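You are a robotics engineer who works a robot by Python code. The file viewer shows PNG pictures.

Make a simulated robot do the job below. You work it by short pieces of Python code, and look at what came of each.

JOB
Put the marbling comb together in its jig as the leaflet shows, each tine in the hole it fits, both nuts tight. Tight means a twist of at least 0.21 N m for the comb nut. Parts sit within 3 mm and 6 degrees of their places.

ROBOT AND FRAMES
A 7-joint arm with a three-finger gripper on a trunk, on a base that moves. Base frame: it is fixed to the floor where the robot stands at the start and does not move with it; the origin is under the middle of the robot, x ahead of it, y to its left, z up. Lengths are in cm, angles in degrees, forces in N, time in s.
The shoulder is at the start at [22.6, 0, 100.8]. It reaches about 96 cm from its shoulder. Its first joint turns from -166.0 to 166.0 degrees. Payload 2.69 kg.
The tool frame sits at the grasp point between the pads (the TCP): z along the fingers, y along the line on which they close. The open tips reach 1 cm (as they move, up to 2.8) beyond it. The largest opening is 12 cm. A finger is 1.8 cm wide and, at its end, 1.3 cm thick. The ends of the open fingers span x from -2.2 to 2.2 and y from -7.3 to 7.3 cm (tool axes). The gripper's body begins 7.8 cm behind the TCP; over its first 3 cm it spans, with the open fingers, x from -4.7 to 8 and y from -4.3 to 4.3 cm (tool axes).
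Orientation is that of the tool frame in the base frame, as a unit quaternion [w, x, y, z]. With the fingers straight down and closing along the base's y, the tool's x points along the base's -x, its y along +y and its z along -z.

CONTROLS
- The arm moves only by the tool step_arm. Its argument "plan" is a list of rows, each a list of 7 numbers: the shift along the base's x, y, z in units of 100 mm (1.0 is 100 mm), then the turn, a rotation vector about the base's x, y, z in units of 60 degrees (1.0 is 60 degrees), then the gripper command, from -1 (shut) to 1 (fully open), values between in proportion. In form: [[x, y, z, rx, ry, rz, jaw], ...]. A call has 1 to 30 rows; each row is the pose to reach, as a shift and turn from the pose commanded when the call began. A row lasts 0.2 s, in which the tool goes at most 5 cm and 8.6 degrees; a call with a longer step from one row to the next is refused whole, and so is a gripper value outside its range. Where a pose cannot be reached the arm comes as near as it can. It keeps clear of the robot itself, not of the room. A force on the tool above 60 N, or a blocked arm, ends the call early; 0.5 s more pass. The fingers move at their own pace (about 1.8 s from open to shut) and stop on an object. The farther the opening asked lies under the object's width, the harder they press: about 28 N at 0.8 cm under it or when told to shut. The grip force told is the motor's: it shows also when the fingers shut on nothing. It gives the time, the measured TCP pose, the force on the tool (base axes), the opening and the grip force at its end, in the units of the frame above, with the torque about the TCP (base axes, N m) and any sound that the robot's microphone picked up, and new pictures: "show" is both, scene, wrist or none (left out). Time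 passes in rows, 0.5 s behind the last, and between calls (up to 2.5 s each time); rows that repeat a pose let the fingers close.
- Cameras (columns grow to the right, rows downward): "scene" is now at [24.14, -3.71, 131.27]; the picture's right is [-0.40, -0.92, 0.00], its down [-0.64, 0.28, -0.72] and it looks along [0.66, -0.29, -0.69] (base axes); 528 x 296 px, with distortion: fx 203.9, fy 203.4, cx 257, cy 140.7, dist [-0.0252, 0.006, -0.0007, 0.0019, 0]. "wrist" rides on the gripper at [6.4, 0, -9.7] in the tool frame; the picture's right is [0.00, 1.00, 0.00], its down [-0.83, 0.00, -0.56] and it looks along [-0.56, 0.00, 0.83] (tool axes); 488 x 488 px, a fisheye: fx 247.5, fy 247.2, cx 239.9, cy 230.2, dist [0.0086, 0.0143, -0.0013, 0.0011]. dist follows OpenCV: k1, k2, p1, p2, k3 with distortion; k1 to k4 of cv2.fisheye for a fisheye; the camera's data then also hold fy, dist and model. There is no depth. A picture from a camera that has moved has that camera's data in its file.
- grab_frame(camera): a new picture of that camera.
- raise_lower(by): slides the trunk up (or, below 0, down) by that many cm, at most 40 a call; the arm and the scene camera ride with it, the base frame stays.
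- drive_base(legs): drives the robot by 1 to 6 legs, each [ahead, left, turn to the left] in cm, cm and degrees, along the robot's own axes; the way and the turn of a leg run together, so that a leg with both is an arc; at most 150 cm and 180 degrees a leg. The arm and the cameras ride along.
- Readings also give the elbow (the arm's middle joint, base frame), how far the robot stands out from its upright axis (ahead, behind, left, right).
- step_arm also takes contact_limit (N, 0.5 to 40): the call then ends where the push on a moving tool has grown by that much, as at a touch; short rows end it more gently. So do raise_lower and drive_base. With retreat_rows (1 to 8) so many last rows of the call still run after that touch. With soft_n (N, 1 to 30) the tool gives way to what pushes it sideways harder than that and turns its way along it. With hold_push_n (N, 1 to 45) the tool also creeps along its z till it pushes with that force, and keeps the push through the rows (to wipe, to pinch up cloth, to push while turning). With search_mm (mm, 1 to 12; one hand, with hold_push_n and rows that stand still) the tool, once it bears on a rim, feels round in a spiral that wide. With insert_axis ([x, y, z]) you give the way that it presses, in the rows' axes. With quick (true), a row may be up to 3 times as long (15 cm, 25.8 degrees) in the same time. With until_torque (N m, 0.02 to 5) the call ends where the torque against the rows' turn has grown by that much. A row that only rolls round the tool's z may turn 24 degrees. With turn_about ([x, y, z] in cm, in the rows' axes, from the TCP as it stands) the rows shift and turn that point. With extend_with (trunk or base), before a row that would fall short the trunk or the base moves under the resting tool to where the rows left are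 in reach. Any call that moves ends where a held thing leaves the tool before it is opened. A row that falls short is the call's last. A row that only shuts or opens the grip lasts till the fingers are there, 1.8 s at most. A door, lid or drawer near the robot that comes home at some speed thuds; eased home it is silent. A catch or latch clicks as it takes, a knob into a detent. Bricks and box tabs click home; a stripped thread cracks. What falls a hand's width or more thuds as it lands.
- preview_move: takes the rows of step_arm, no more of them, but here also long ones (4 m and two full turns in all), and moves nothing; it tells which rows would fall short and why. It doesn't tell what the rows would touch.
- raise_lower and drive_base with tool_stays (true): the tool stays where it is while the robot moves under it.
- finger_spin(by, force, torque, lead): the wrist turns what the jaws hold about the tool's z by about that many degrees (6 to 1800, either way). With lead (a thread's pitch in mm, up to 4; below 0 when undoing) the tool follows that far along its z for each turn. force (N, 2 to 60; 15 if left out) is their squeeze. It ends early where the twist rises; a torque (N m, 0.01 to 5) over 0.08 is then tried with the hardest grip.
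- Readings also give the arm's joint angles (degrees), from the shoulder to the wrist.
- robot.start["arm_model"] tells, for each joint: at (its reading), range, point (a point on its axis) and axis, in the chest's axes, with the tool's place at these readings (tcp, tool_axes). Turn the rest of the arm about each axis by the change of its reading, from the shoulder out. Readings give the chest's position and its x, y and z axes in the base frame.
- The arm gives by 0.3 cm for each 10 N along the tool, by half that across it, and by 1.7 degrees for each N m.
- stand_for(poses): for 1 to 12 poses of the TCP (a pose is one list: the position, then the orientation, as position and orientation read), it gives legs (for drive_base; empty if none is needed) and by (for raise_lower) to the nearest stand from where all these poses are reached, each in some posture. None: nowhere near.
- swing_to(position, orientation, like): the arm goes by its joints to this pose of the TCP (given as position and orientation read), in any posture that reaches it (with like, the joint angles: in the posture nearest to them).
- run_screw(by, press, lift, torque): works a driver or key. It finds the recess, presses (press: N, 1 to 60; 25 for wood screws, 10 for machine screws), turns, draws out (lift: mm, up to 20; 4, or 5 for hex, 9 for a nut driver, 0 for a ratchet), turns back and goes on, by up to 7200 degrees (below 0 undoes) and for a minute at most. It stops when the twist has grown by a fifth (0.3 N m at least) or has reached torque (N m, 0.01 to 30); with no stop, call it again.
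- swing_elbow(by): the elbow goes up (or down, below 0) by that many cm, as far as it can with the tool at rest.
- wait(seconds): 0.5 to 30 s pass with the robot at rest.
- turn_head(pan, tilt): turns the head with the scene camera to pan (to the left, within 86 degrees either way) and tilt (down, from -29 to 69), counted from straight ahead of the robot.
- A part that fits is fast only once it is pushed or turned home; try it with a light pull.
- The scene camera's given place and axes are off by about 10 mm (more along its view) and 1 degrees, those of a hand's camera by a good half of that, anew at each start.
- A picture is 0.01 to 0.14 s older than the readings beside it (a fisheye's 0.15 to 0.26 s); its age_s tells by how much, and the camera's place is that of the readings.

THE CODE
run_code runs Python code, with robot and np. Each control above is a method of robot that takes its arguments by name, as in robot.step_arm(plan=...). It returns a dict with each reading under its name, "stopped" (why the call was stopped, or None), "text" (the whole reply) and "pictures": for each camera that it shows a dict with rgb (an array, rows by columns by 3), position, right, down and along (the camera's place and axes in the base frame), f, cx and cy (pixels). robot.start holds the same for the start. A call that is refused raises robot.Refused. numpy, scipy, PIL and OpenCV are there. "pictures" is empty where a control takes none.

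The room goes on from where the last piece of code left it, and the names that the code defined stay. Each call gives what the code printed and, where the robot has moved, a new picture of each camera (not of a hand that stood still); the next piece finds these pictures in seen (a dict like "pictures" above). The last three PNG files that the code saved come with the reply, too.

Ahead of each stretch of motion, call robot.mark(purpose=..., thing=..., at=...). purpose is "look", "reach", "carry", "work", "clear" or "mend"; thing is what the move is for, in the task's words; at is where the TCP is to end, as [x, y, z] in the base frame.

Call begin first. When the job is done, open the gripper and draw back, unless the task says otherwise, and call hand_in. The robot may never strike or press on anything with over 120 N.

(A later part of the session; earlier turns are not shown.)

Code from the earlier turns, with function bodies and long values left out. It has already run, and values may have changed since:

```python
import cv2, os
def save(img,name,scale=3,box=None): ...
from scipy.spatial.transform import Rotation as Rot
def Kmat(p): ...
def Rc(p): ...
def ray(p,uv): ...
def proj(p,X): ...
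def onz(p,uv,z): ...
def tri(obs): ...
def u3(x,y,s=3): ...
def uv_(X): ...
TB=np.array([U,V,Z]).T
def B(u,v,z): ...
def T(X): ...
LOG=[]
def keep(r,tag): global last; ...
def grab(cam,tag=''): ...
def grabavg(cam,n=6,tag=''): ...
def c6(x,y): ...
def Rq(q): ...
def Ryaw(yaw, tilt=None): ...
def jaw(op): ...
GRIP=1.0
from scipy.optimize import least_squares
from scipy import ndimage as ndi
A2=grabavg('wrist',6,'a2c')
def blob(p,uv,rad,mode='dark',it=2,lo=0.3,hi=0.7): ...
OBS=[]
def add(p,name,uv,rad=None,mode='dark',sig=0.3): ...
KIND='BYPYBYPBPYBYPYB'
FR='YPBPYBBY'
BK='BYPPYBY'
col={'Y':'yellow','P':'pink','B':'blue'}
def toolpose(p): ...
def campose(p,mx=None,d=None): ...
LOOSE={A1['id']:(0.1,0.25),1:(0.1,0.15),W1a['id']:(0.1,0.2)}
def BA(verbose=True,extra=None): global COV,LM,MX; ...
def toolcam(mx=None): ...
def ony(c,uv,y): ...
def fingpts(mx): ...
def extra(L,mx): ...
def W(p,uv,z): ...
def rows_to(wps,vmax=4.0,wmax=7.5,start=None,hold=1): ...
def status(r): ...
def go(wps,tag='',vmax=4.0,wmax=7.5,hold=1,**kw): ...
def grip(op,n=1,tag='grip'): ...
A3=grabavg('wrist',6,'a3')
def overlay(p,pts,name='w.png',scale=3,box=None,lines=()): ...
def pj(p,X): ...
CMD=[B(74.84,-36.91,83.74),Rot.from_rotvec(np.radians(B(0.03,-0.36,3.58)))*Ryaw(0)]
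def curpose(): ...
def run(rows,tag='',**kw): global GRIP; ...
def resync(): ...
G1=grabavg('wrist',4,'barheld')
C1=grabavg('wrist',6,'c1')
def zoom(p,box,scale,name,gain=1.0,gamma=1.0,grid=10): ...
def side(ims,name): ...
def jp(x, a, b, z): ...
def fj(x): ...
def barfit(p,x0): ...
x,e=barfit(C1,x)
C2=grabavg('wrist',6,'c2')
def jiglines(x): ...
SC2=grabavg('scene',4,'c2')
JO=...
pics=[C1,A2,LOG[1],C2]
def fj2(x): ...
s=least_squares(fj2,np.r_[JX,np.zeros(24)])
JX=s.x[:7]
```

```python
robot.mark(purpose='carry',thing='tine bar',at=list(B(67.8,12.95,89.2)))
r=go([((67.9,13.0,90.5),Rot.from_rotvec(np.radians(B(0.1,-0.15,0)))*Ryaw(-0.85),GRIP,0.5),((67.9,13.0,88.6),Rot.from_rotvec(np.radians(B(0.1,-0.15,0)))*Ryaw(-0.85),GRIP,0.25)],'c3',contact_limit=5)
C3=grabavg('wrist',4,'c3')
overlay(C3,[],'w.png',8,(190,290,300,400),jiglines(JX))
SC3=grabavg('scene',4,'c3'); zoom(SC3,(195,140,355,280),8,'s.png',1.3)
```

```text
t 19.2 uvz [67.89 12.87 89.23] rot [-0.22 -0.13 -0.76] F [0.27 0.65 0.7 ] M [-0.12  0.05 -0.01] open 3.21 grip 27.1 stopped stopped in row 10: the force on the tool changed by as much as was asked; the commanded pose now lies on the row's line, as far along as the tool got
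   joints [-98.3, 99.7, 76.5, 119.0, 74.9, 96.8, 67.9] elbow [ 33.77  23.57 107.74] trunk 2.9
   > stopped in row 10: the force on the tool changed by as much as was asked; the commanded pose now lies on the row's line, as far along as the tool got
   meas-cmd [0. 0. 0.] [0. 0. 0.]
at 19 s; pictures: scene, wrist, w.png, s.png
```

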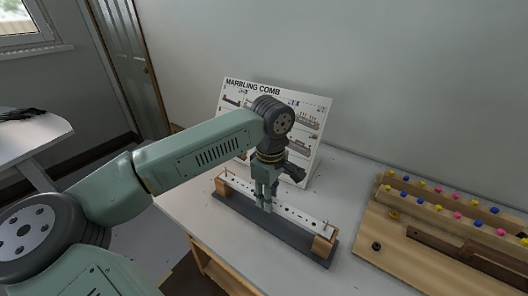

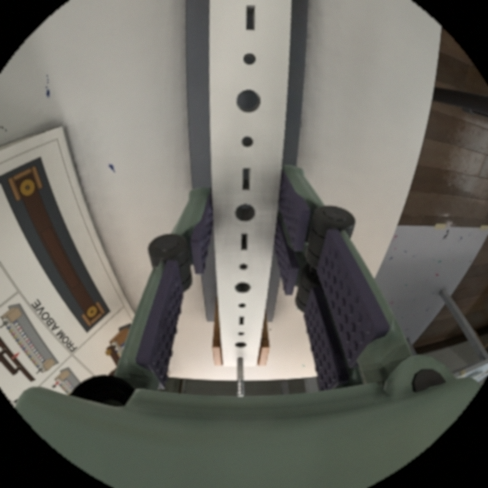

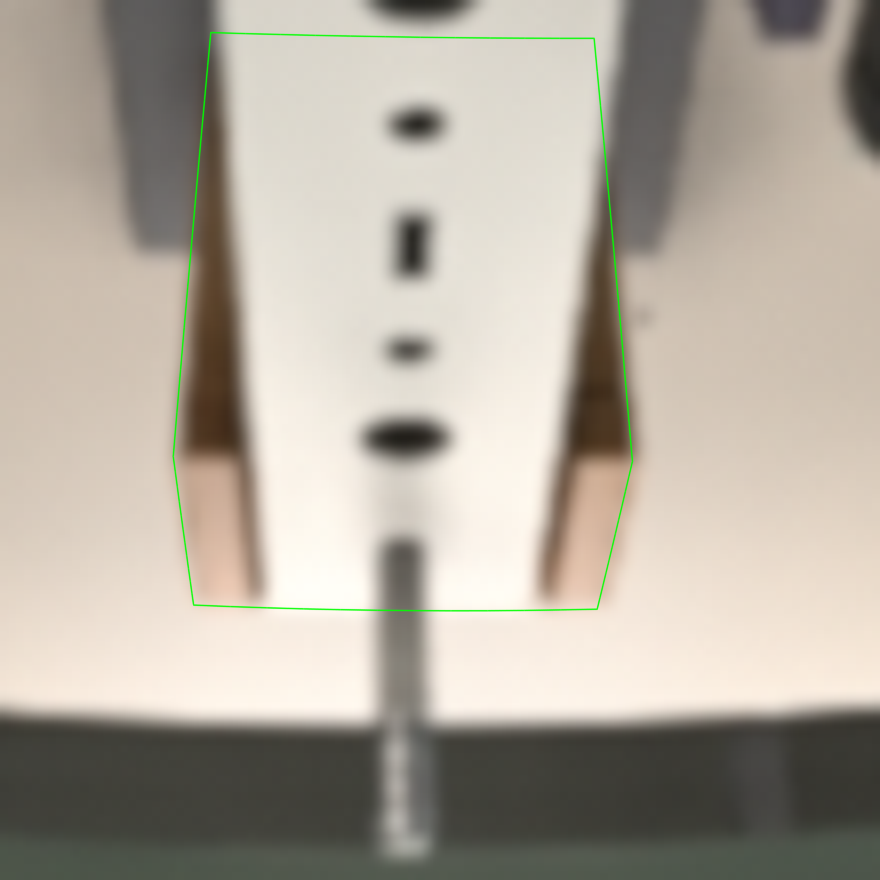

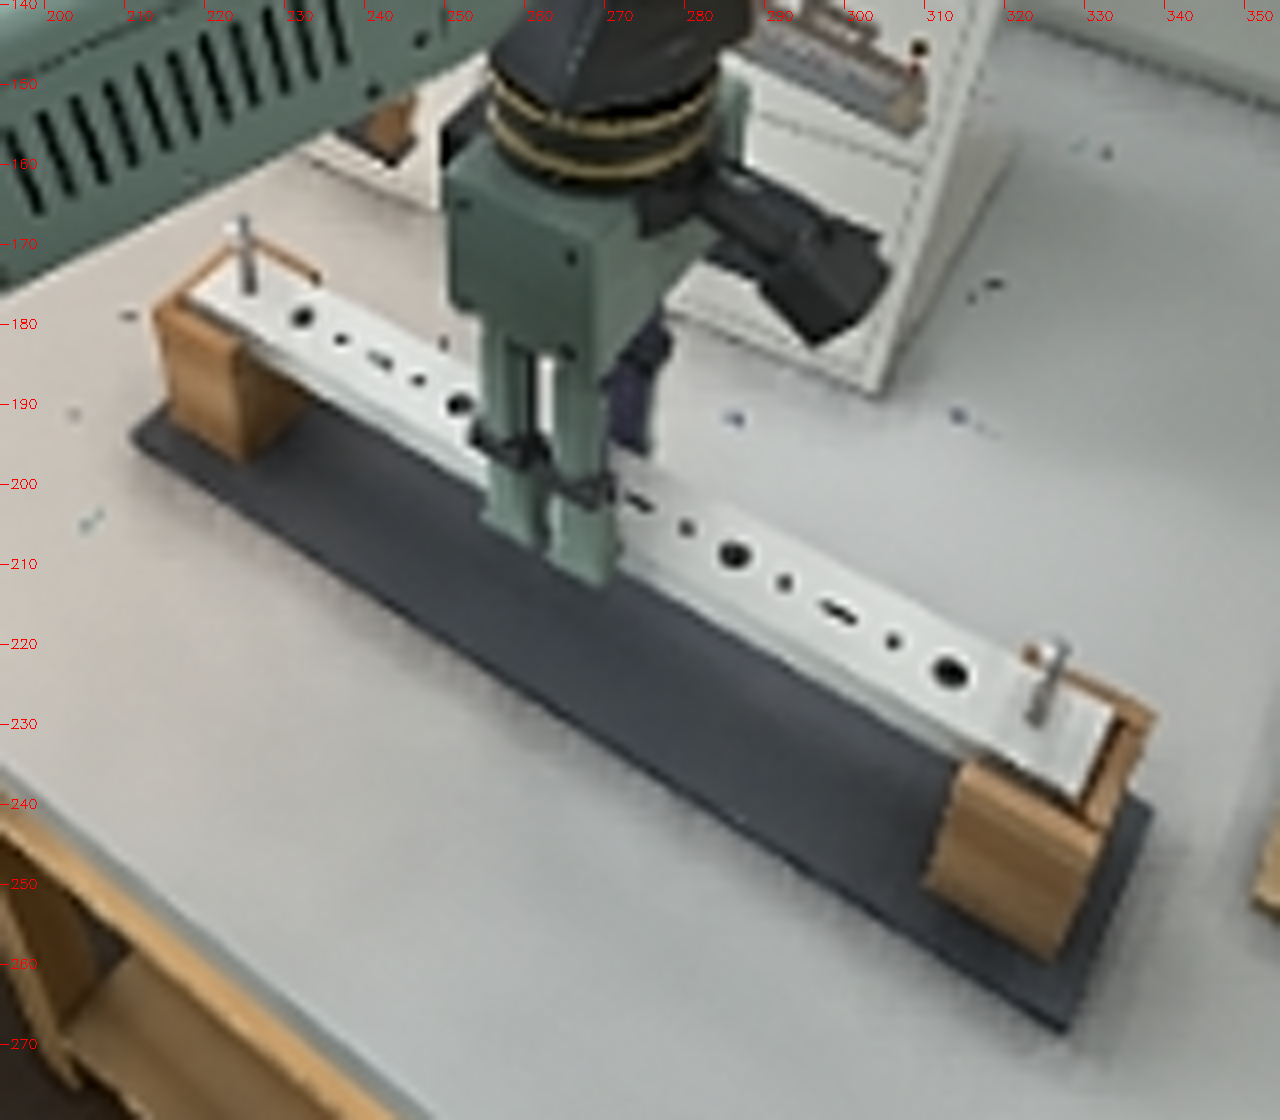

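```python
import re
def run(rows,tag='',quiet=False,**kw):
    global GRIP
    r=keep(robot.step_arm(plan=rows,**kw),tag); GRIP=rows[-1][6]
    st=r['stopped']
    if st and 'lies on the row' in st and 'hold_push_n' not in kw and 'retreat_rows' not in kw:
        k=int(re.search(r'row (\d+)',st).group(1))-1; A=np.array(rows[k-1]) if k>0 else np.zeros(7); Bb=np.array(rows[k])
        Pn=np.array([[0]*7]+rows)[:k+2]; m=np.array(r['position'])-CMD[0]; best=None
        for j in range(len(Pn)-1):
            d=(Pn[j+1,:3]-Pn[j,:3])*10
            if d@d<1e-9: continue
            f=np.clip((m-Pn[j,:3]*10)@d/(d@d),0,1); q=Pn[j]+(Pn[j+1]-Pn[j])*f; e=np.linalg.norm(q[:3]*10-m)
            if best is None or e<best[0]: best=(e,q)
        q=best[1] if best else Bb; GRIP=rows[k][6]
        CMD[0]=CMD[0]+q[:3]*10; CMD[1]=Rot.from_rotvec(np.radians(q[3:6]*60))*CMD[1]
    elif st or 'hold_push_n' in kw or 'soft_n' in kw: resync()
    else:
        CMD[0]=CMD[0]+np.array(rows[-1][:3])*10; CMD[1]=Rot.from_rotvec(np.radians(np.array(rows[-1][3:6])*60))*CMD[1]
    e=(T(np.array(r['position'])-CMD[0]),T(np.degrees((Rq(r['orientation'])*CMD[1].inv()).as_rotvec())))
    if quiet:
        print(tag,'t',r['time'],T(r['position']),'F',T(r.get('mean force',r['contact_force'])),'open',r['opening'],r['grasp_force'],'err',*e,(st or '')[:40],r.get('sound',''))
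    else: status(r); print('   meas-cmd',*e)
    return r
CMD[0]=B(67.9,13.0,89.23); CMD[1]=Rot.from_rotvec(np.radians(B(0.1,-0.15,0)))*Ryaw(-0.85)
robot.mark(purpose='clear',thing='tine bar',at=list(B(67.9,13,96)))
r=grip(4.4)
r=go([((67.9,13.0,94.5),Ryaw(-1),jaw(4.6),3),((68.5,8,97.5),Ryaw(-1),jaw(4.6))],'d1')
D1=grabavg('wrist',6,'d1')
BARZ=87.7
overlay(D1,[jp(JX,(i-7)*1.8,0,BARZ) for i in range(15)],'w.png',3,None,jiglines(JX))
```

```text
t 20.0 uvz [67.73 13.01 89.26] rot [-0.22 -0.13 -0.76] F [-0.16 -0.16 -0.09] M [-0.02  0.02  0.02] open 4.39 grip 0.0 stopped None
   joints [-98.5, 99.6, 76.5, 119.0, 74.9, 96.8, 68.1] elbow [ 33.65  23.52 107.79] trunk 2.9
   meas-cmd [-0.17  0.01  0.03] [-0.32  0.02  0.09]
t 21.4 uvz [68.52  7.85 97.42] rot [ 0.13 -0.22 -1.27] F [ 0.16  0.39 -0.4 ] M [-0.02 -0.02  0.01] open 4.58 grip 0.1 stopped None
   joints [-93.7, 106.9, 67.3, 117.2, 64.4, 101.1, 61.8] elbow [ 36.25  22.39 112.61] trunk 2.9
   meas-cmd [ 0.02 -0.15 -0.08] [ 0.12 -0.22 -0.27]
at 21 s; pictures: scene, wrist, w.png
```

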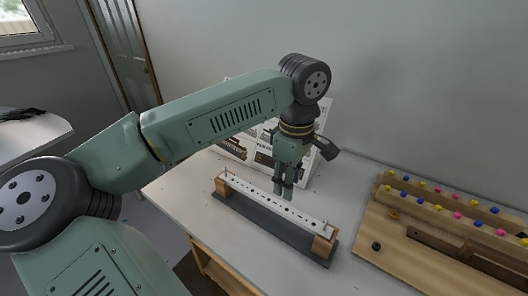

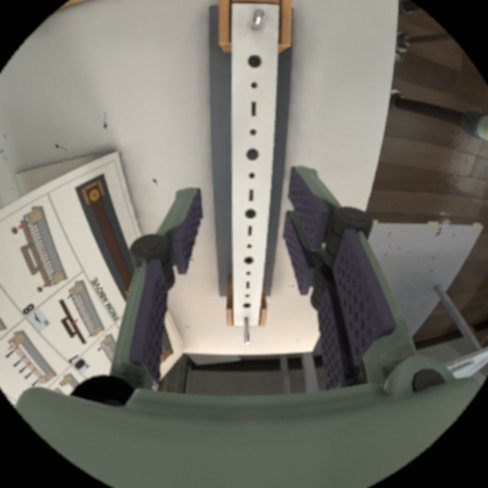

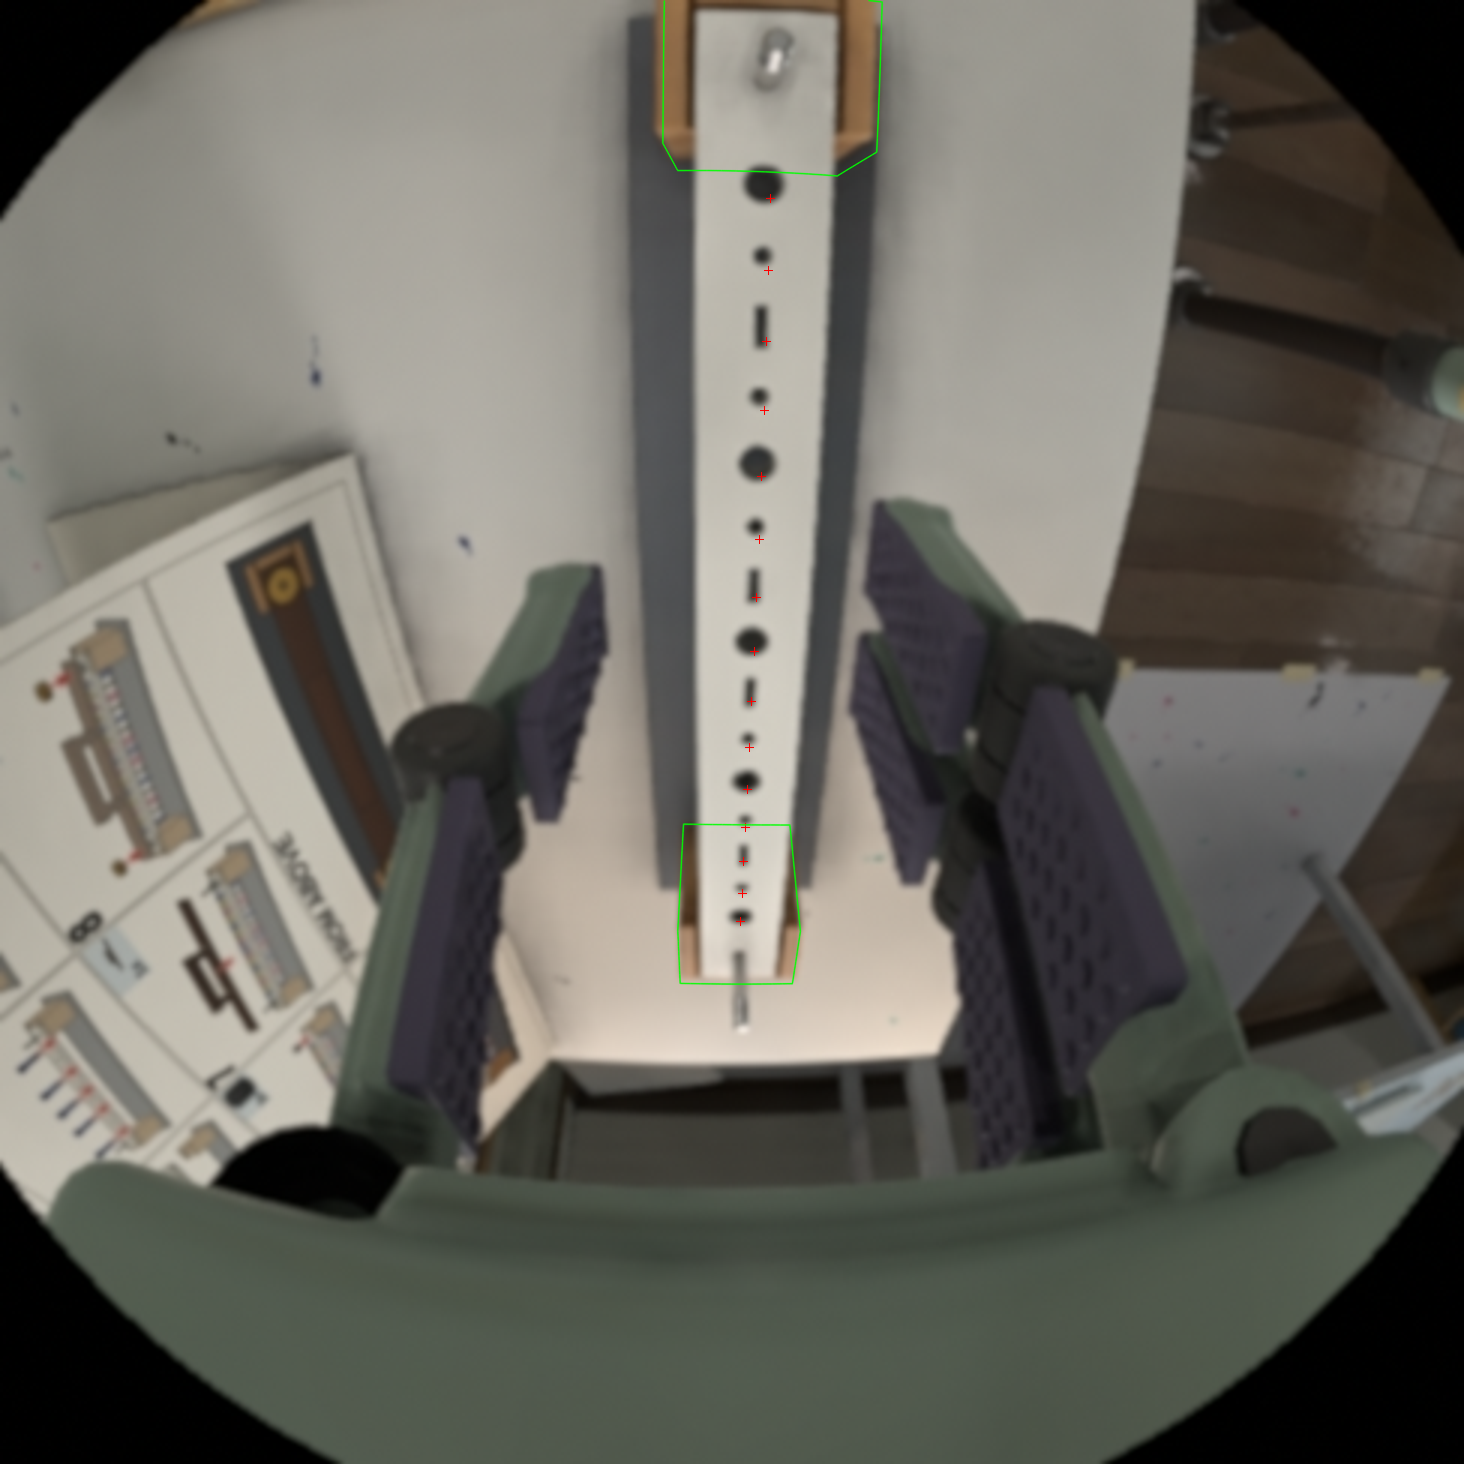

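```python
def holes(p,X,idx=range(15),off=(0,0),lo=0.2,hi=0.6):
    out={}
    c=campose(p)
    for i in idx:
        u=pj(p,X[i])[0]+off; dist=np.linalg.norm(X[i]@TB.T-c['position']); sc=247/dist
        rad=sc*{'B':0.85,'Y':0.6,'P':0.95}[KIND[i]]
        if not(rad<u[1]<385): continue
        out[i]=blob(p,u,rad,lo=lo,hi=hi,it=3)
    return out
HX=np.array([jp(JX,(i-7)*1.8,0,BARZ) for i in range(15)])
h1=holes(D1,HX,off=(-1,-3))
r=keep(robot.wait(seconds=0.5),'w'); status(r)
D2=grabavg('wrist',6,'d2'); h2=holes(D2,HX,off=(-1,-3))
for i in (0,4,7,10,14): print(i,h1[i],h2[i],W(D1,h1[i],BARZ),W(D2,h2[i],BARZ),HX[i])
print(T(D1['position']),T(D2['position']),T(campose(D2)['position']))
```

```text
t 21.9 uvz [68.52  7.88 97.39] rot [ 0.03 -0.16 -1.27] F [0.21 0.4  0.02] M [-0.03  0.02  0.01] open 4.58 grip 0.0 stopped None
   joints [-93.8, 106.8, 67.4, 117.1, 64.4, 101.1, 61.9] elbow [ 36.35  22.23 112.4 ] trunk 2.9
0 [254.21  60.89] [254.36  64.67] [[67.73 -0.02 87.7 ]] [[67.71  0.28 87.7 ]] [67.57  0.34 87.7 ]
4 [252.   153.99] [252.13 157.1 ] [[67.81  7.18 87.7 ]] [[67.79  7.44 87.7 ]] [67.7   7.54 87.7 ]
7 [250.07 213.32] [250.25 215.84] [[67.88 12.58 87.7 ]] [[67.85 12.83 87.7 ]] [67.8  12.94 87.7 ]
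10 [248.31 259.96] [248.58 261.87] [[67.94 17.98 87.7 ]] [[67.9  18.21 87.7 ]] [67.89 18.34 87.7 ]
14 [246.46 305.04] [246.61 306.24] [[68.02 25.19 87.7 ]] [[67.99 25.36 87.7 ]] [68.02 25.54 87.7 ]
[ 68.45   1.52 107.19] [ 68.45   1.56 107.17] [ 68.76   1.74 106.6 ]
at 22 s; pictures: scene, wrist
```

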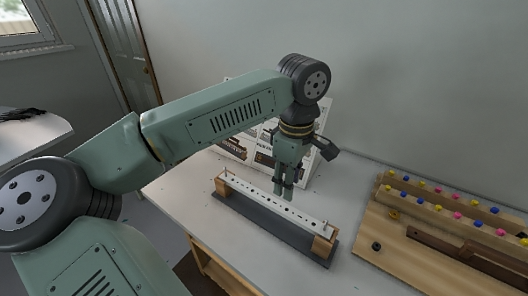

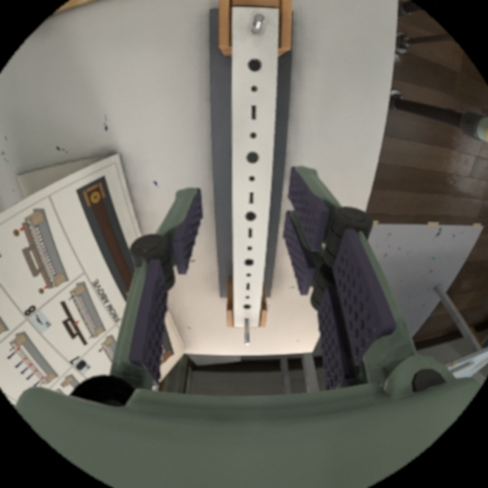

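```python
def fitbar(p,h,x0):
    def X(x,i): return jp(x,(i-7)*1.8,0,x[3])
    s=least_squares(lambda x:np.concatenate([pj(p,X(x,i))[0]-u for i,u in h.items()]),x0,loss='soft_l1',f_scale=.3); return s.x,s.fun
BX,e=fitbar(D2,h2,[67.85,12.85,-.7,87.7]); print(BX,e.std())
HX=np.array([jp(BX,(i-7)*1.8,0,BX[3]) for i in range(15)])
wps=[((76,-4,98),Ryaw(-1),jaw(4)),((91.3,-16.9,96),Ryaw(-1),jaw(3.2)),((91.3,-16.9,93),Ryaw(-1),jaw(3.0),2)]
print(robot.preview_move(plan=rows_to(wps+[((98.6,-37,88.9),Ryaw(-1),jaw(3.0))]))['text'])
robot.mark(purpose='reach',thing='blue tine',at=list(B(91.3,-16.9,88.9)))
r=go(wps,'t1',hold=2)
E1=grabavg('wrist',6,'e1')
overlay(E1,[LM[k] for k in LM if k[0] in 'fb' and len(k)==2],'w.png',3)
```

```text
[67.84 12.87 -0.6  87.63] 0.06732627939247472
every row is in reach
t 24.8 uvz [ 91.27 -16.76  93.02] rot [ 0.1  -0.06 -1.27] F [-0.35 -0.33 -0.21] M [0. 0. 0.] open 3.07 grip 0.1 stopped None
   joints [-38.8, 109.7, 88.1, 83.9, 70.7, 93.9, 45.2] elbow [ 63.68   6.68 113.07] trunk 2.9
   meas-cmd [-0.03  0.14  0.02] [ 0.09 -0.06 -0.27]
at 25 s; pictures: scene, wrist, w.png
```

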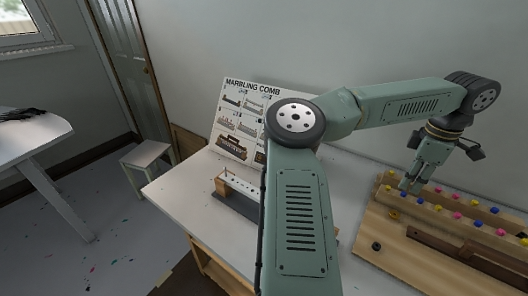

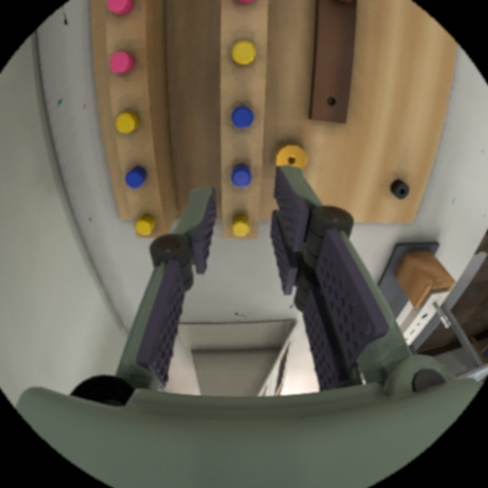

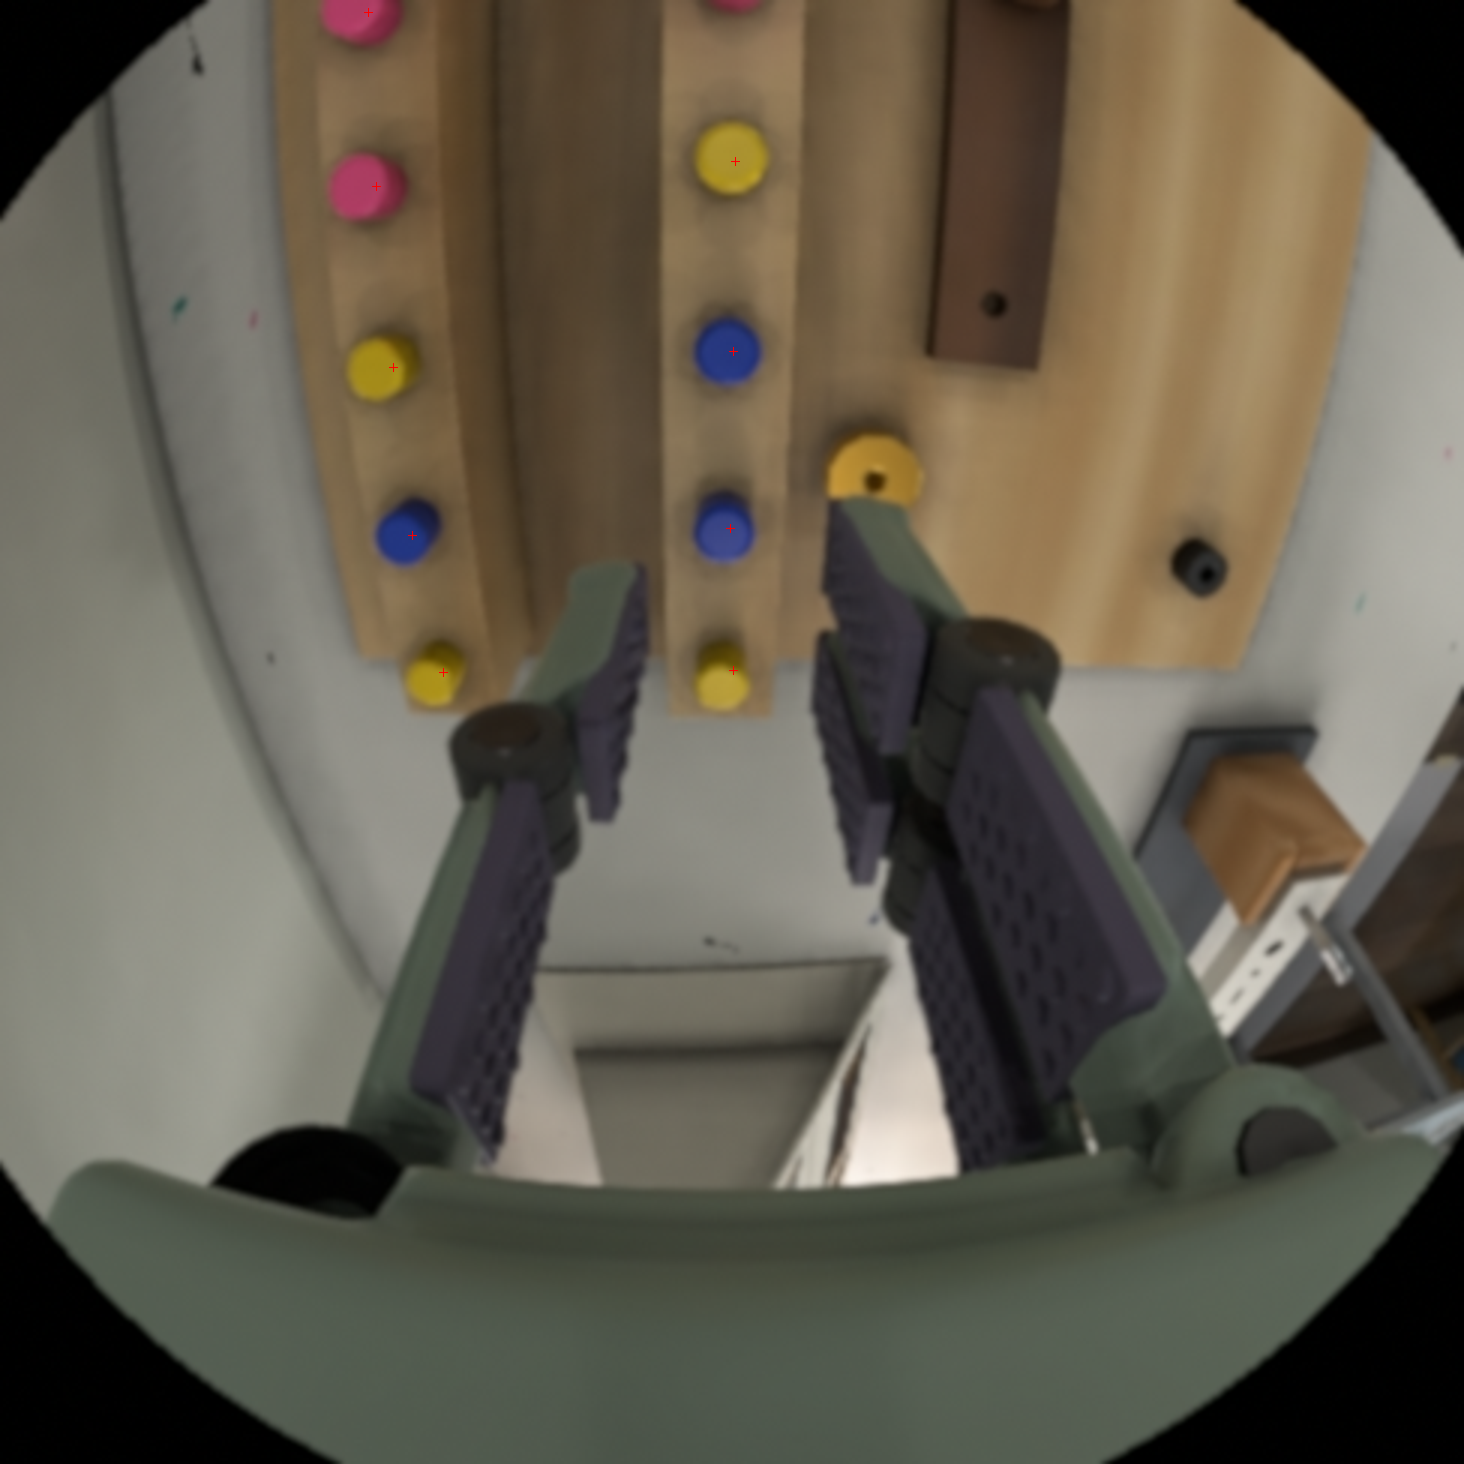

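```python
def chan(pa,mode):
    R_,G_,B_=pa[...,0],pa[...,1],pa[...,2]
    return {'dark':-pa.mean(-1),'blue':B_-0.5*(R_+G_),'yellow':(G_-B_)-0.3*(R_-G_),'pink':R_+B_-2*G_,'light':pa.mean(-1),'gold':R_-B_}[mode]
def outline(p,uv,rad,mode,n=36,norm=True):
    img=p.get('avg',p['rgb']).astype(np.float32); rs=np.arange(0,rad,0.1); pts=[]
    for a in np.arange(n)*2*np.pi/n:
        X=(uv[0]+rs*np.cos(a)).astype(np.float32)[None]; Y=(uv[1]+rs*np.sin(a)).astype(np.float32)[None]
        if Y.min()<0 or X.min()<0: continue
        pa=cv2.remap(img,X,Y,cv2.INTER_CUBIC)[0]; f=chan(pa,mode)
        if norm and mode not in('dark','light'): f=f/(pa.sum(-1)+60)
        g=-ndi.gaussian_filter1d(f,5,order=1); g[:int(len(rs)*.3)]=0; k=np.argmax(g)
        if k<len(rs)-3: pts.append((X[0,k],Y[0,k]))
    return np.array(pts)
def cylhull(c,ctr,r,h,axis=None):
    a=np.arange(48)*2*np.pi/48; ring=np.stack([r*np.cos(a),r*np.sin(a),0*a],1)
    P=np.concatenate([ring+[0,0,h/2],ring-[0,0,h/2]])
    if axis is not None: P=axis.apply(P)
    return P+ctr
def hulldist(uvs,pts):
    a=np.arange(72)*2*np.pi/72; N=np.stack([np.cos(a),np.sin(a)],1); sup=(uvs@N.T).max(0)
    return (pts@N.T-sup).max(1)
def headcol(k): return col[(FR if k[0]=='f' else BK)[int(k[1])]]
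ks=['f4','f5','f6','f7','b3','b4','b5','b6']
OL={}
for k in ks:
    u=blob(E1,pj(E1,LM[k])[0],17,headcol(k)); OBS.append((E1['id'],k,u,.5)); OL[k]=outline(E1,u,18,headcol(k))
add(E1,'blackL',u3(1199,567),14,sig=.5); add(E1,'capL',u3(993,303),8,sig=.4); add(E1,'s_teal3',u3(1360,603),4,'teal',.6)
LOOSE[A3['id']]=(0.12,0.2); LOOSE[C1['id']]=(0.2,0.3)
BA(extra=extra)
for k in LM:
    if k[0]!='h': print(k,LM[k])
c=campose(E1)
def fh(x): return np.concatenate([hulldist(proj(c,cylhull(c,np.r_[x[2+2*i:4+2*i],86.5],x[0],x[1])@TB.T),OL[k]) for i,k in enumerate(ks)])
s=least_squares(fh,np.r_[.65,1.2,np.concatenate([LM[k][:2] for k in ks])],loss='soft_l1',f_scale=.3,diff_step=1e-4); print(s.x[:2],s.x[2:].reshape(-1,2),s.fun.std())
zoom(E1,(110,95,280,250),8,'w.png',1.3)
```

```text
mount [-0.224, -0.405, 0.507, -0.242, -0.065, -0.642] +- [0.05 0.03 0.1  0.13 0.12 0.1 ]
1 start rms 0.59 d [-0.04  0.09  0.02  0.07  0.04  0.08] []
3 afterdrive rms 0.55 d [-0.01  0.11 -0.02  0.32 -0.11  0.06] [('capL', np.float64(3.1))]
6 a1 rms 0.24 d [-0.    0.03 -0.07  0.19  0.21  0.14] []
9 a2c rms 0.36 d [ 0.01 -0.02  0.03  0.   -0.07 -0.04] []
10 a3 rms 0.25 d [-0.06  0.01 -0.16 -0.11 -0.11 -0.1 ] []
12 c1 rms 0.18 d [ 0.09 -0.06 -0.03 -0.02 -0.07  0.07] []
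19 e1 rms 0.22 d [-0.01  0.   -0.02  0.    0.    0.02] []
f0 [ 90.89 -40.89  86.37]
f1 [ 90.91 -36.91  86.51]
f2 [ 91.01 -32.91  86.49]
f3 [ 91.14 -28.9   86.47]
f4 [ 91.27 -24.9   86.45]
f5 [ 91.35 -20.86  86.5 ]
f6 [ 91.43 -16.84  86.49]
f7 [ 91.49 -12.89  86.28]
b0 [ 98.59 -37.03  86.41]
b1 [ 98.94 -32.97  86.06]
b2 [ 98.71 -29.    86.35]
b3 [ 98.8  -25.04  86.39]
b4 [ 98.94 -20.99  86.23]
b5 [ 98.95 -17.01  86.47]
b6 [ 99.14 -12.86  86.13]
s_teal [ 67.34 -40.23  79.86]
s_teal2 [ 57.73 -46.83  79.83]
s_red [ 68.   -31.17  79.98]
blackL [ 74.76 -14.15  81.25]
s_teal3 [ 63.54 -12.41  79.82]
capL [ 83.91 -21.91  81.66]
capR [ 83.17 -52.26  81.94]
[0.65 0.99] [[ 91.27 -24.88]
 [ 91.35 -20.87]
 [ 91.43 -16.7 ]
 [ 91.5  -12.91]
 [ 98.74 -25.02]
 [ 98.83 -21.04]
 [ 98.89 -17.05]
 [ 98.99 -13.06]] 0.6968719387945468
at 25 s; pictures: w.png
```

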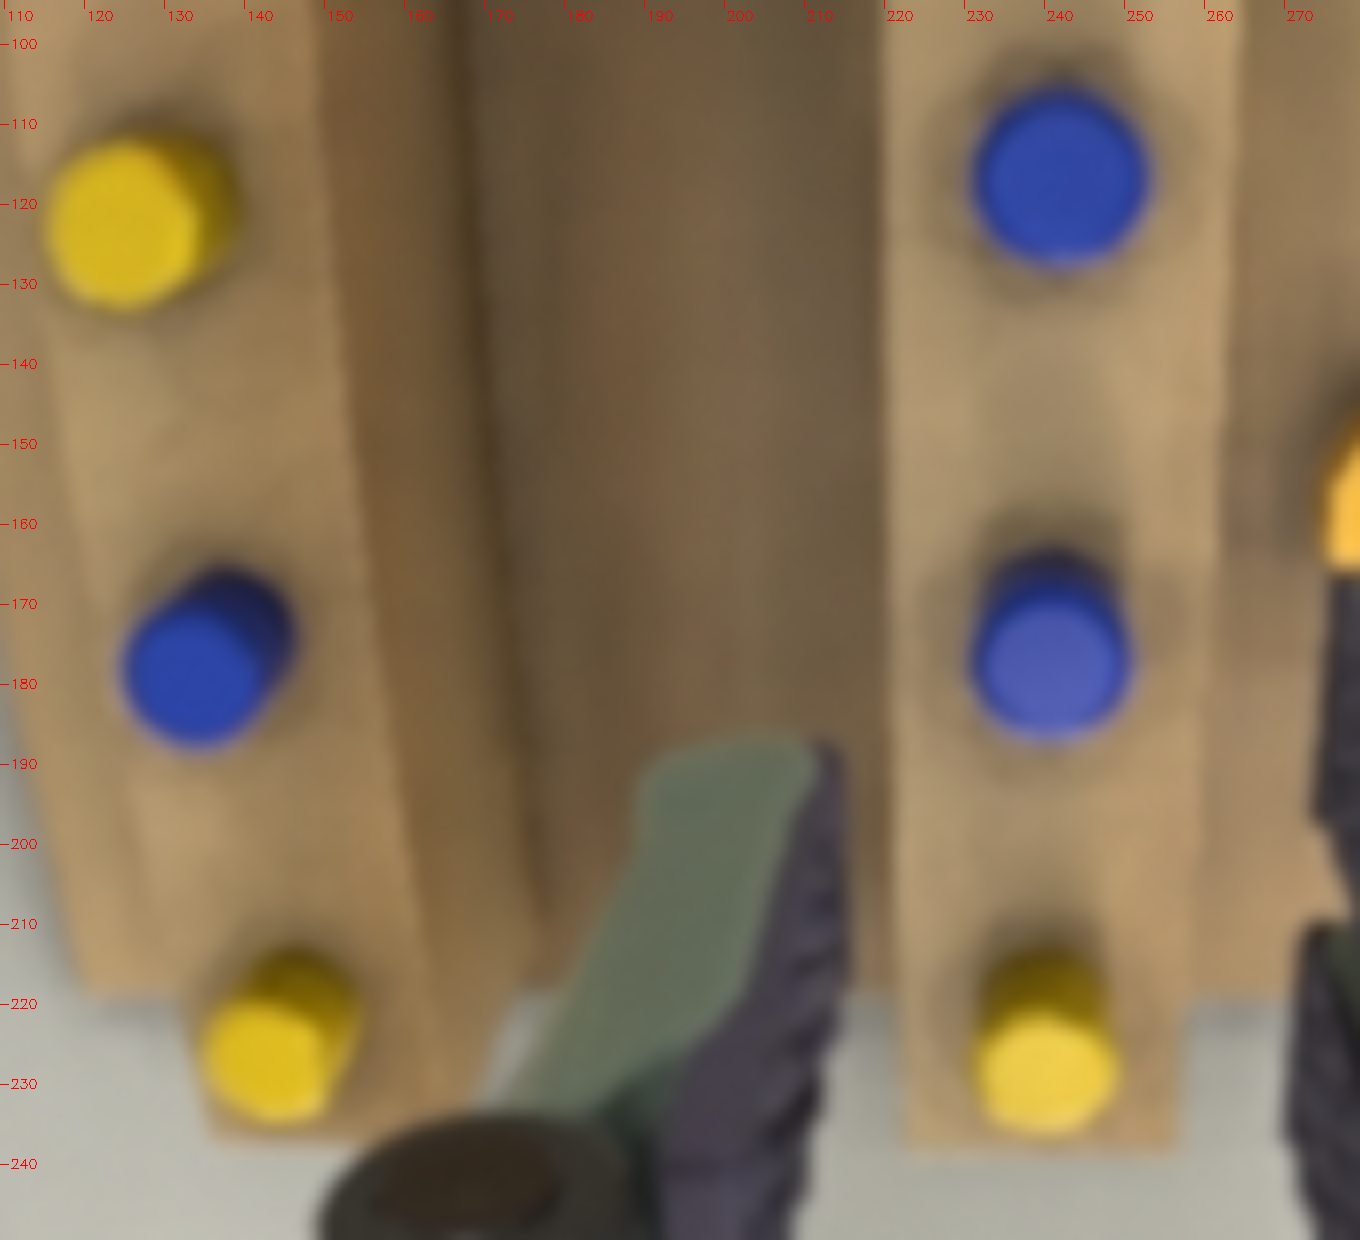

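```python
TP={f'f{i}':np.array([91.43+(i-6)*0.08,-16.87+(i-6)*4.0,86.4]) for i in range(8)}
TP.update({f'b{i}':np.array([98.9+(i-5)*0.08,-17.03+(i-5)*4.0,86.4]) for i in range(7)})
r=go([((91.52,-16.95,88.9),Ryaw(-1),jaw(2.2))],'t1d',vmax=1.6,hold=1)
r=grip(0.4)
E2=grabavg('wrist',4,'e2'); zoom(E2,(180,130,310,290),8,'w.png',1.5)
```

```text
t 26.5 uvz [ 91.53 -16.92  88.88] rot [-0.13  0.22 -1.17] F [ 0.04 -0.09  0.  ] M [-0.04 -0.01  0.  ] open 2.21 grip 0.1 stopped None
   joints [-38.9, 106.6, 90.6, 85.6, 73.2, 90.8, 44.4] elbow [ 64.62   6.8  111.05] trunk 2.9
   meas-cmd [ 0.01  0.03 -0.02] [-0.12  0.22 -0.17]
t 27.3 uvz [ 91.53 -16.92  88.88] rot [-0.13  0.22 -1.17] F [ 0.09 -0.36  0.1 ] M [-0.02 -0.02  0.01] open 1.3 grip 20.7 stopped None
   joints [-38.9, 106.6, 90.6, 85.6, 73.2, 90.8, 44.4] elbow [ 64.62   6.8  111.05] trunk 2.9
   meas-cmd [ 0.01  0.03 -0.02] [-0.12  0.22 -0.17]
at 27 s; pictures: scene, wrist, w.png
```

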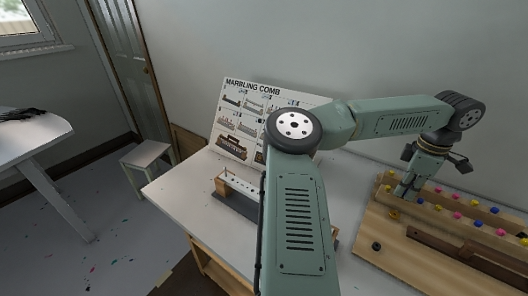

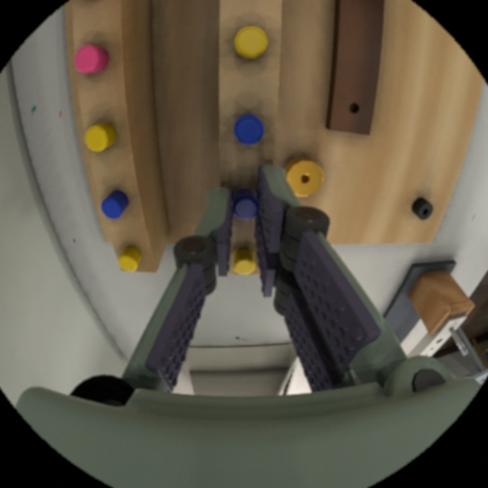

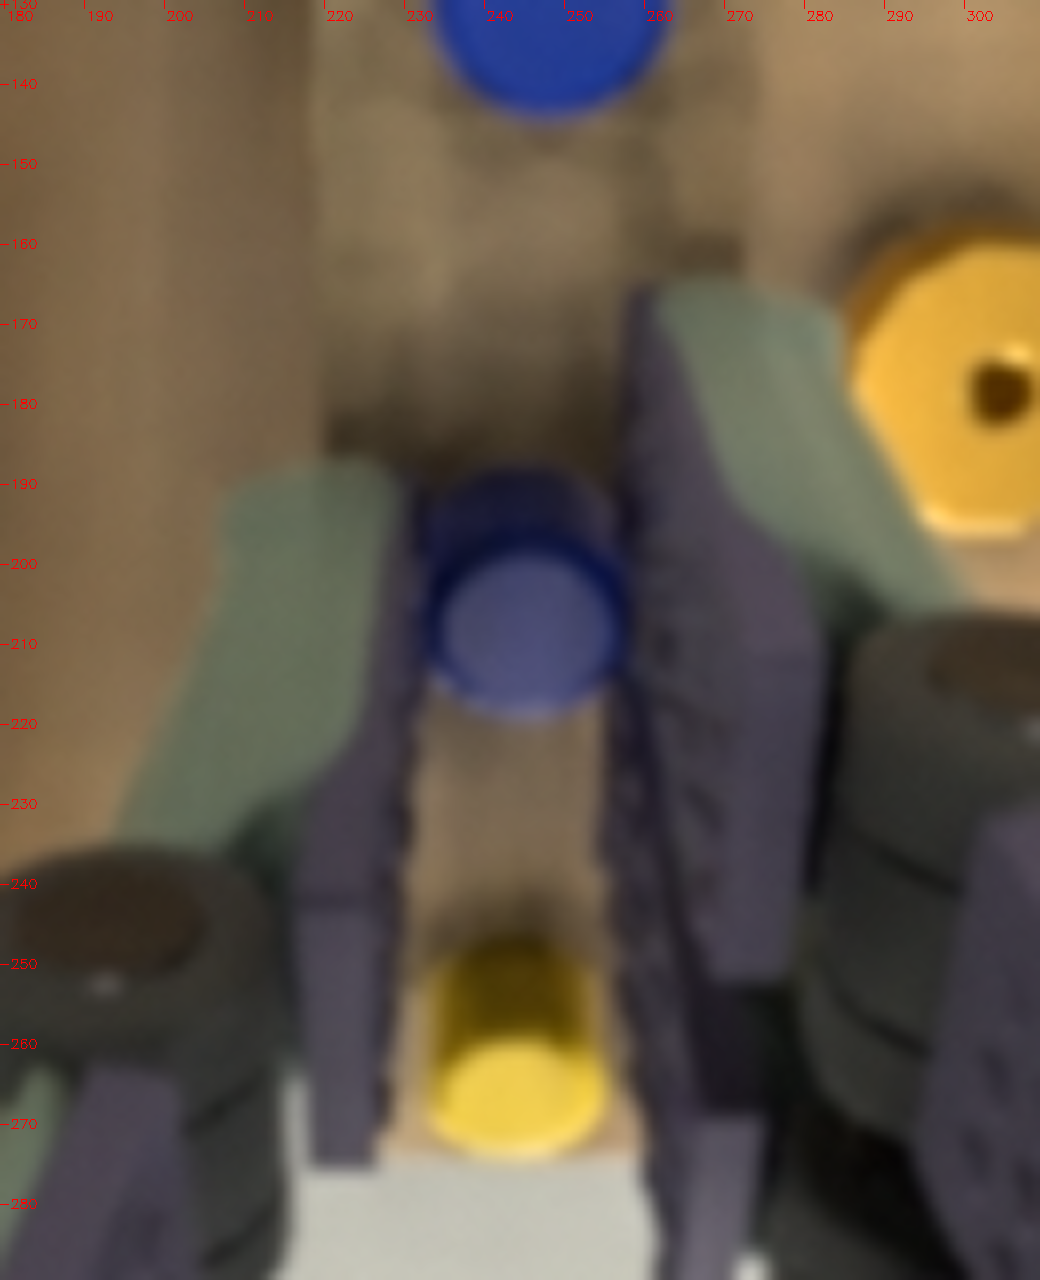

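```python
robot.mark(purpose='carry',thing='blue tine',at=list(HX[14]@TB.T+[0,0,3.1]))
r=go([((91.52,-16.95,95.5),Ryaw(-1),GRIP,2.2),((88,-12,98),Ryaw(-1),GRIP),((78,-1,98),Ryaw(-1),GRIP)],'t1l',hold=2)
E3=grabavg('wrist',6,'e3'); zoom(E3,(205,120,285,240),10,'w.png',1.2)
SE3=grabavg('scene',4,'e3'); zoom(SE3,(260,120,400,260),8,'s.png',1.3)
```

```text
t 29.8 uvz [77.93 -1.01 97.92] rot [-0.06  0.32 -1.17] F [-0.35  0.25 -0.07] M [0.01 0.04 0.03] open 1.3 grip 20.7 stopped None
   joints [-72.6, 111.1, 73.4, 106.6, 64.6, 98.9, 52.1] elbow [ 48.36  18.96 114.59] trunk 2.9
   meas-cmd [-0.07 -0.01 -0.08] [-0.06  0.32 -0.17]
at 30 s; pictures: scene, wrist, w.png, s.png
```

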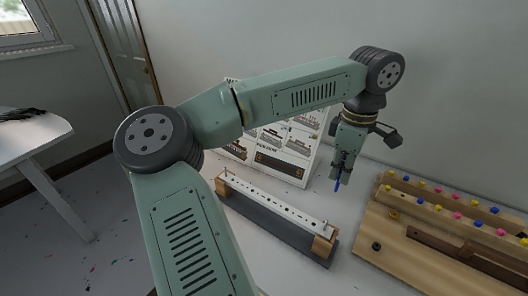

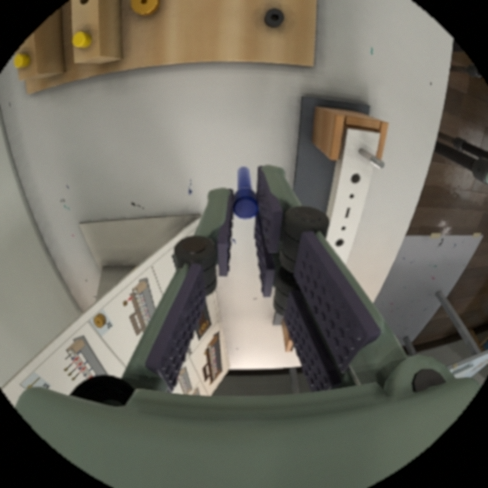

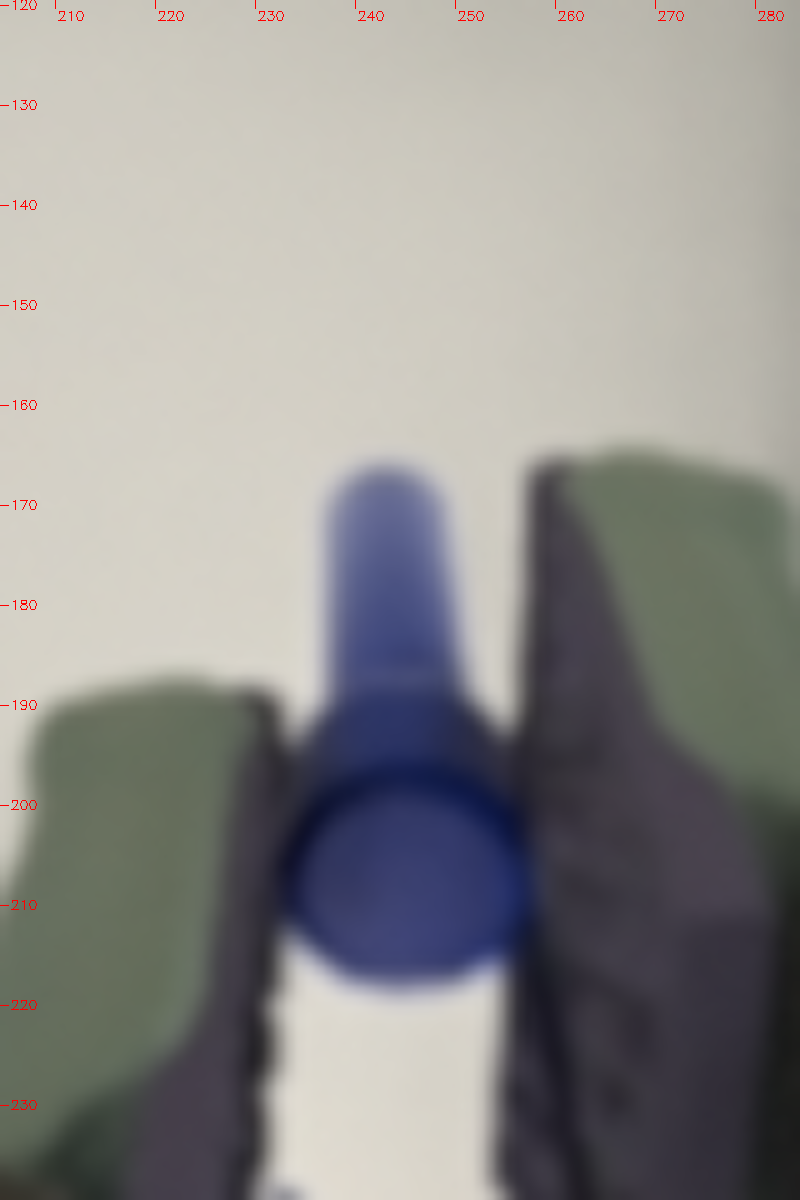

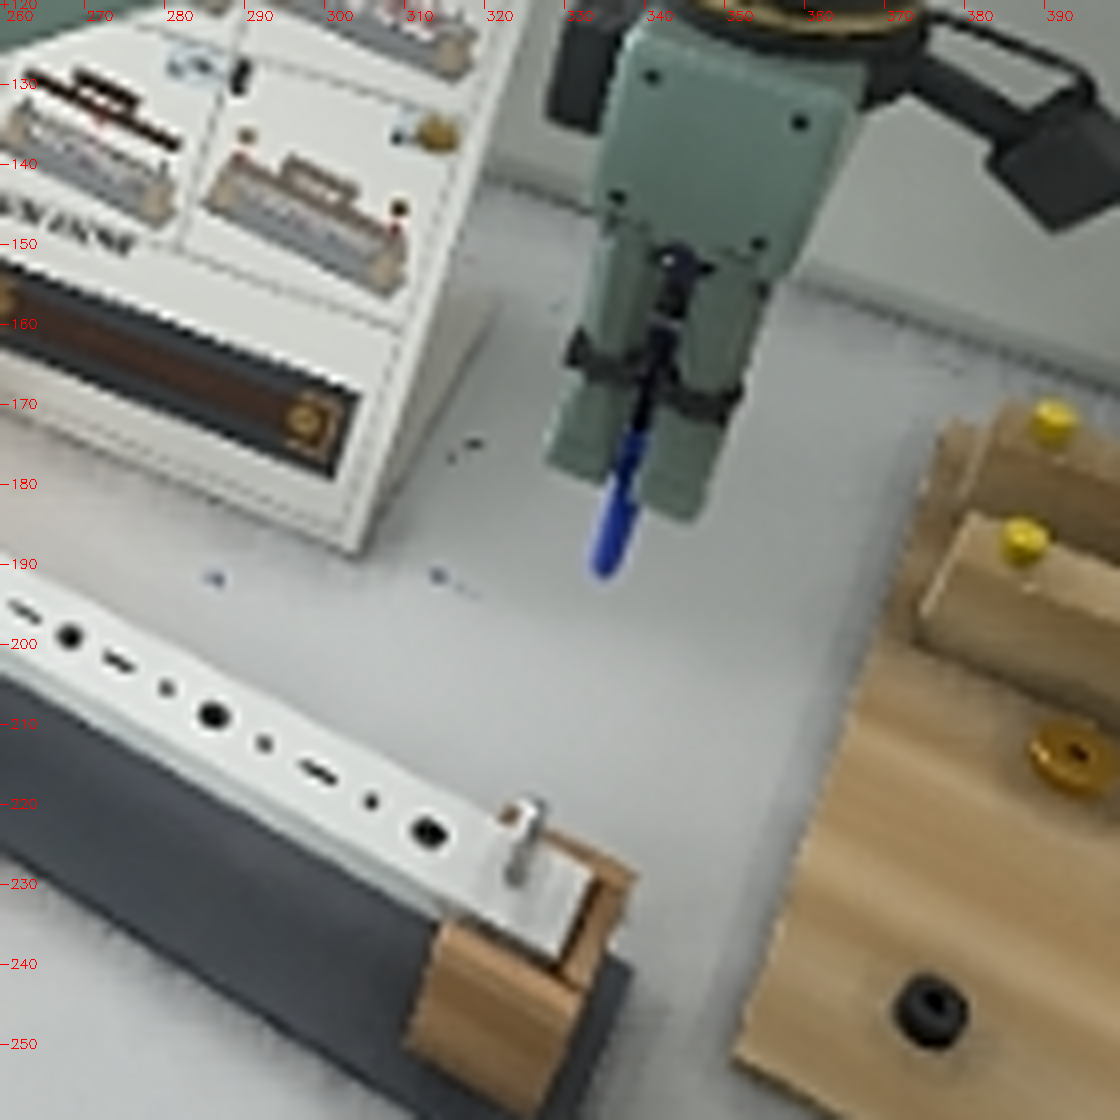

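```python
c=toolcam()
def onx(c,uv,x):
    d=ray(c,uv); t=(x-c['position'][0])/d[:,0]; return c['position']+d*t[:,None]
def onzt(c,uv,z):
    d=ray(c,uv); t=(z-c['position'][2])/d[:,2]; return c['position']+d*t[:,None]
print('cam',c['position'])
print('head top centre',onx(c,(245,208.3),0),onzt(c,(245,208.3),1.88))
print('head top far edge',onx(c,(245,218.8),-0.62),'head bottom near edge',onx(c,(244.3,188.3),0.65))
print('tip',onx(c,(243.2,171.5),0),onx(c,(237.1,171.5),0),onx(c,(249.0,171.5),0),onx(c,(243.2,165.6),0.33))
print('shank',onx(c,(237.2,186),0),onx(c,(250.6,186),0))
# hole sizes from the close picture
for i in (3,4,5,6,7):
    u=proj(c,[0.03-(i-7)*1.8,0,1.52])[0]; o=outline(C3,u,17 if KIND[i]!='Y' else 11,'dark'); P=onzt(c,o,1.52); print(i,KIND[i],P.max(0)-P.min(0),(P.max(0)+P.min(0))/2)
# scene camera calibration from bar holes, heads
def scam(p,x):
    R=Rot.from_rotvec(np.radians(x[3:])).as_matrix(); q=dict(p); M=Rc(p).T@R
    q.update(position=p['position']+Rc(p).T@x[:3],right=M[:,0],down=M[:,1],along=M[:,2]); return q
```

```text
cam [ 6.18 -0.41 -9.19]
head top centre [[0.   0.02 2.09]] [[0.11 0.01 1.88]]
head top far edge [[-0.62  0.04  2.06]] head bottom near edge [[ 0.65 -0.01  3.18]]
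tip [[-0.    0.02  7.61]] [[ 0.   -0.41  7.6 ]] [[0.   0.44 7.64]] [[0.33 0.02 7.97]]
shank [[ 0.   -0.39  4.98]] [[0.   0.44 5.01]]
3 Y [0.46 0.48 0.  ] [ 7.26 -0.    1.52]
4 B [0.96 0.98 0.  ] [5.46 0.   1.52]
5 Y [0.45 0.46 0.  ] [ 3.67 -0.    1.52]
6 P [1.06 0.47 0.  ] [1.88 0.   1.52]
7 B [0.96 0.96 0.  ] [ 0.09 -0.01  1.52]
at 30 s; pictures: none, as the robot has not moved
```

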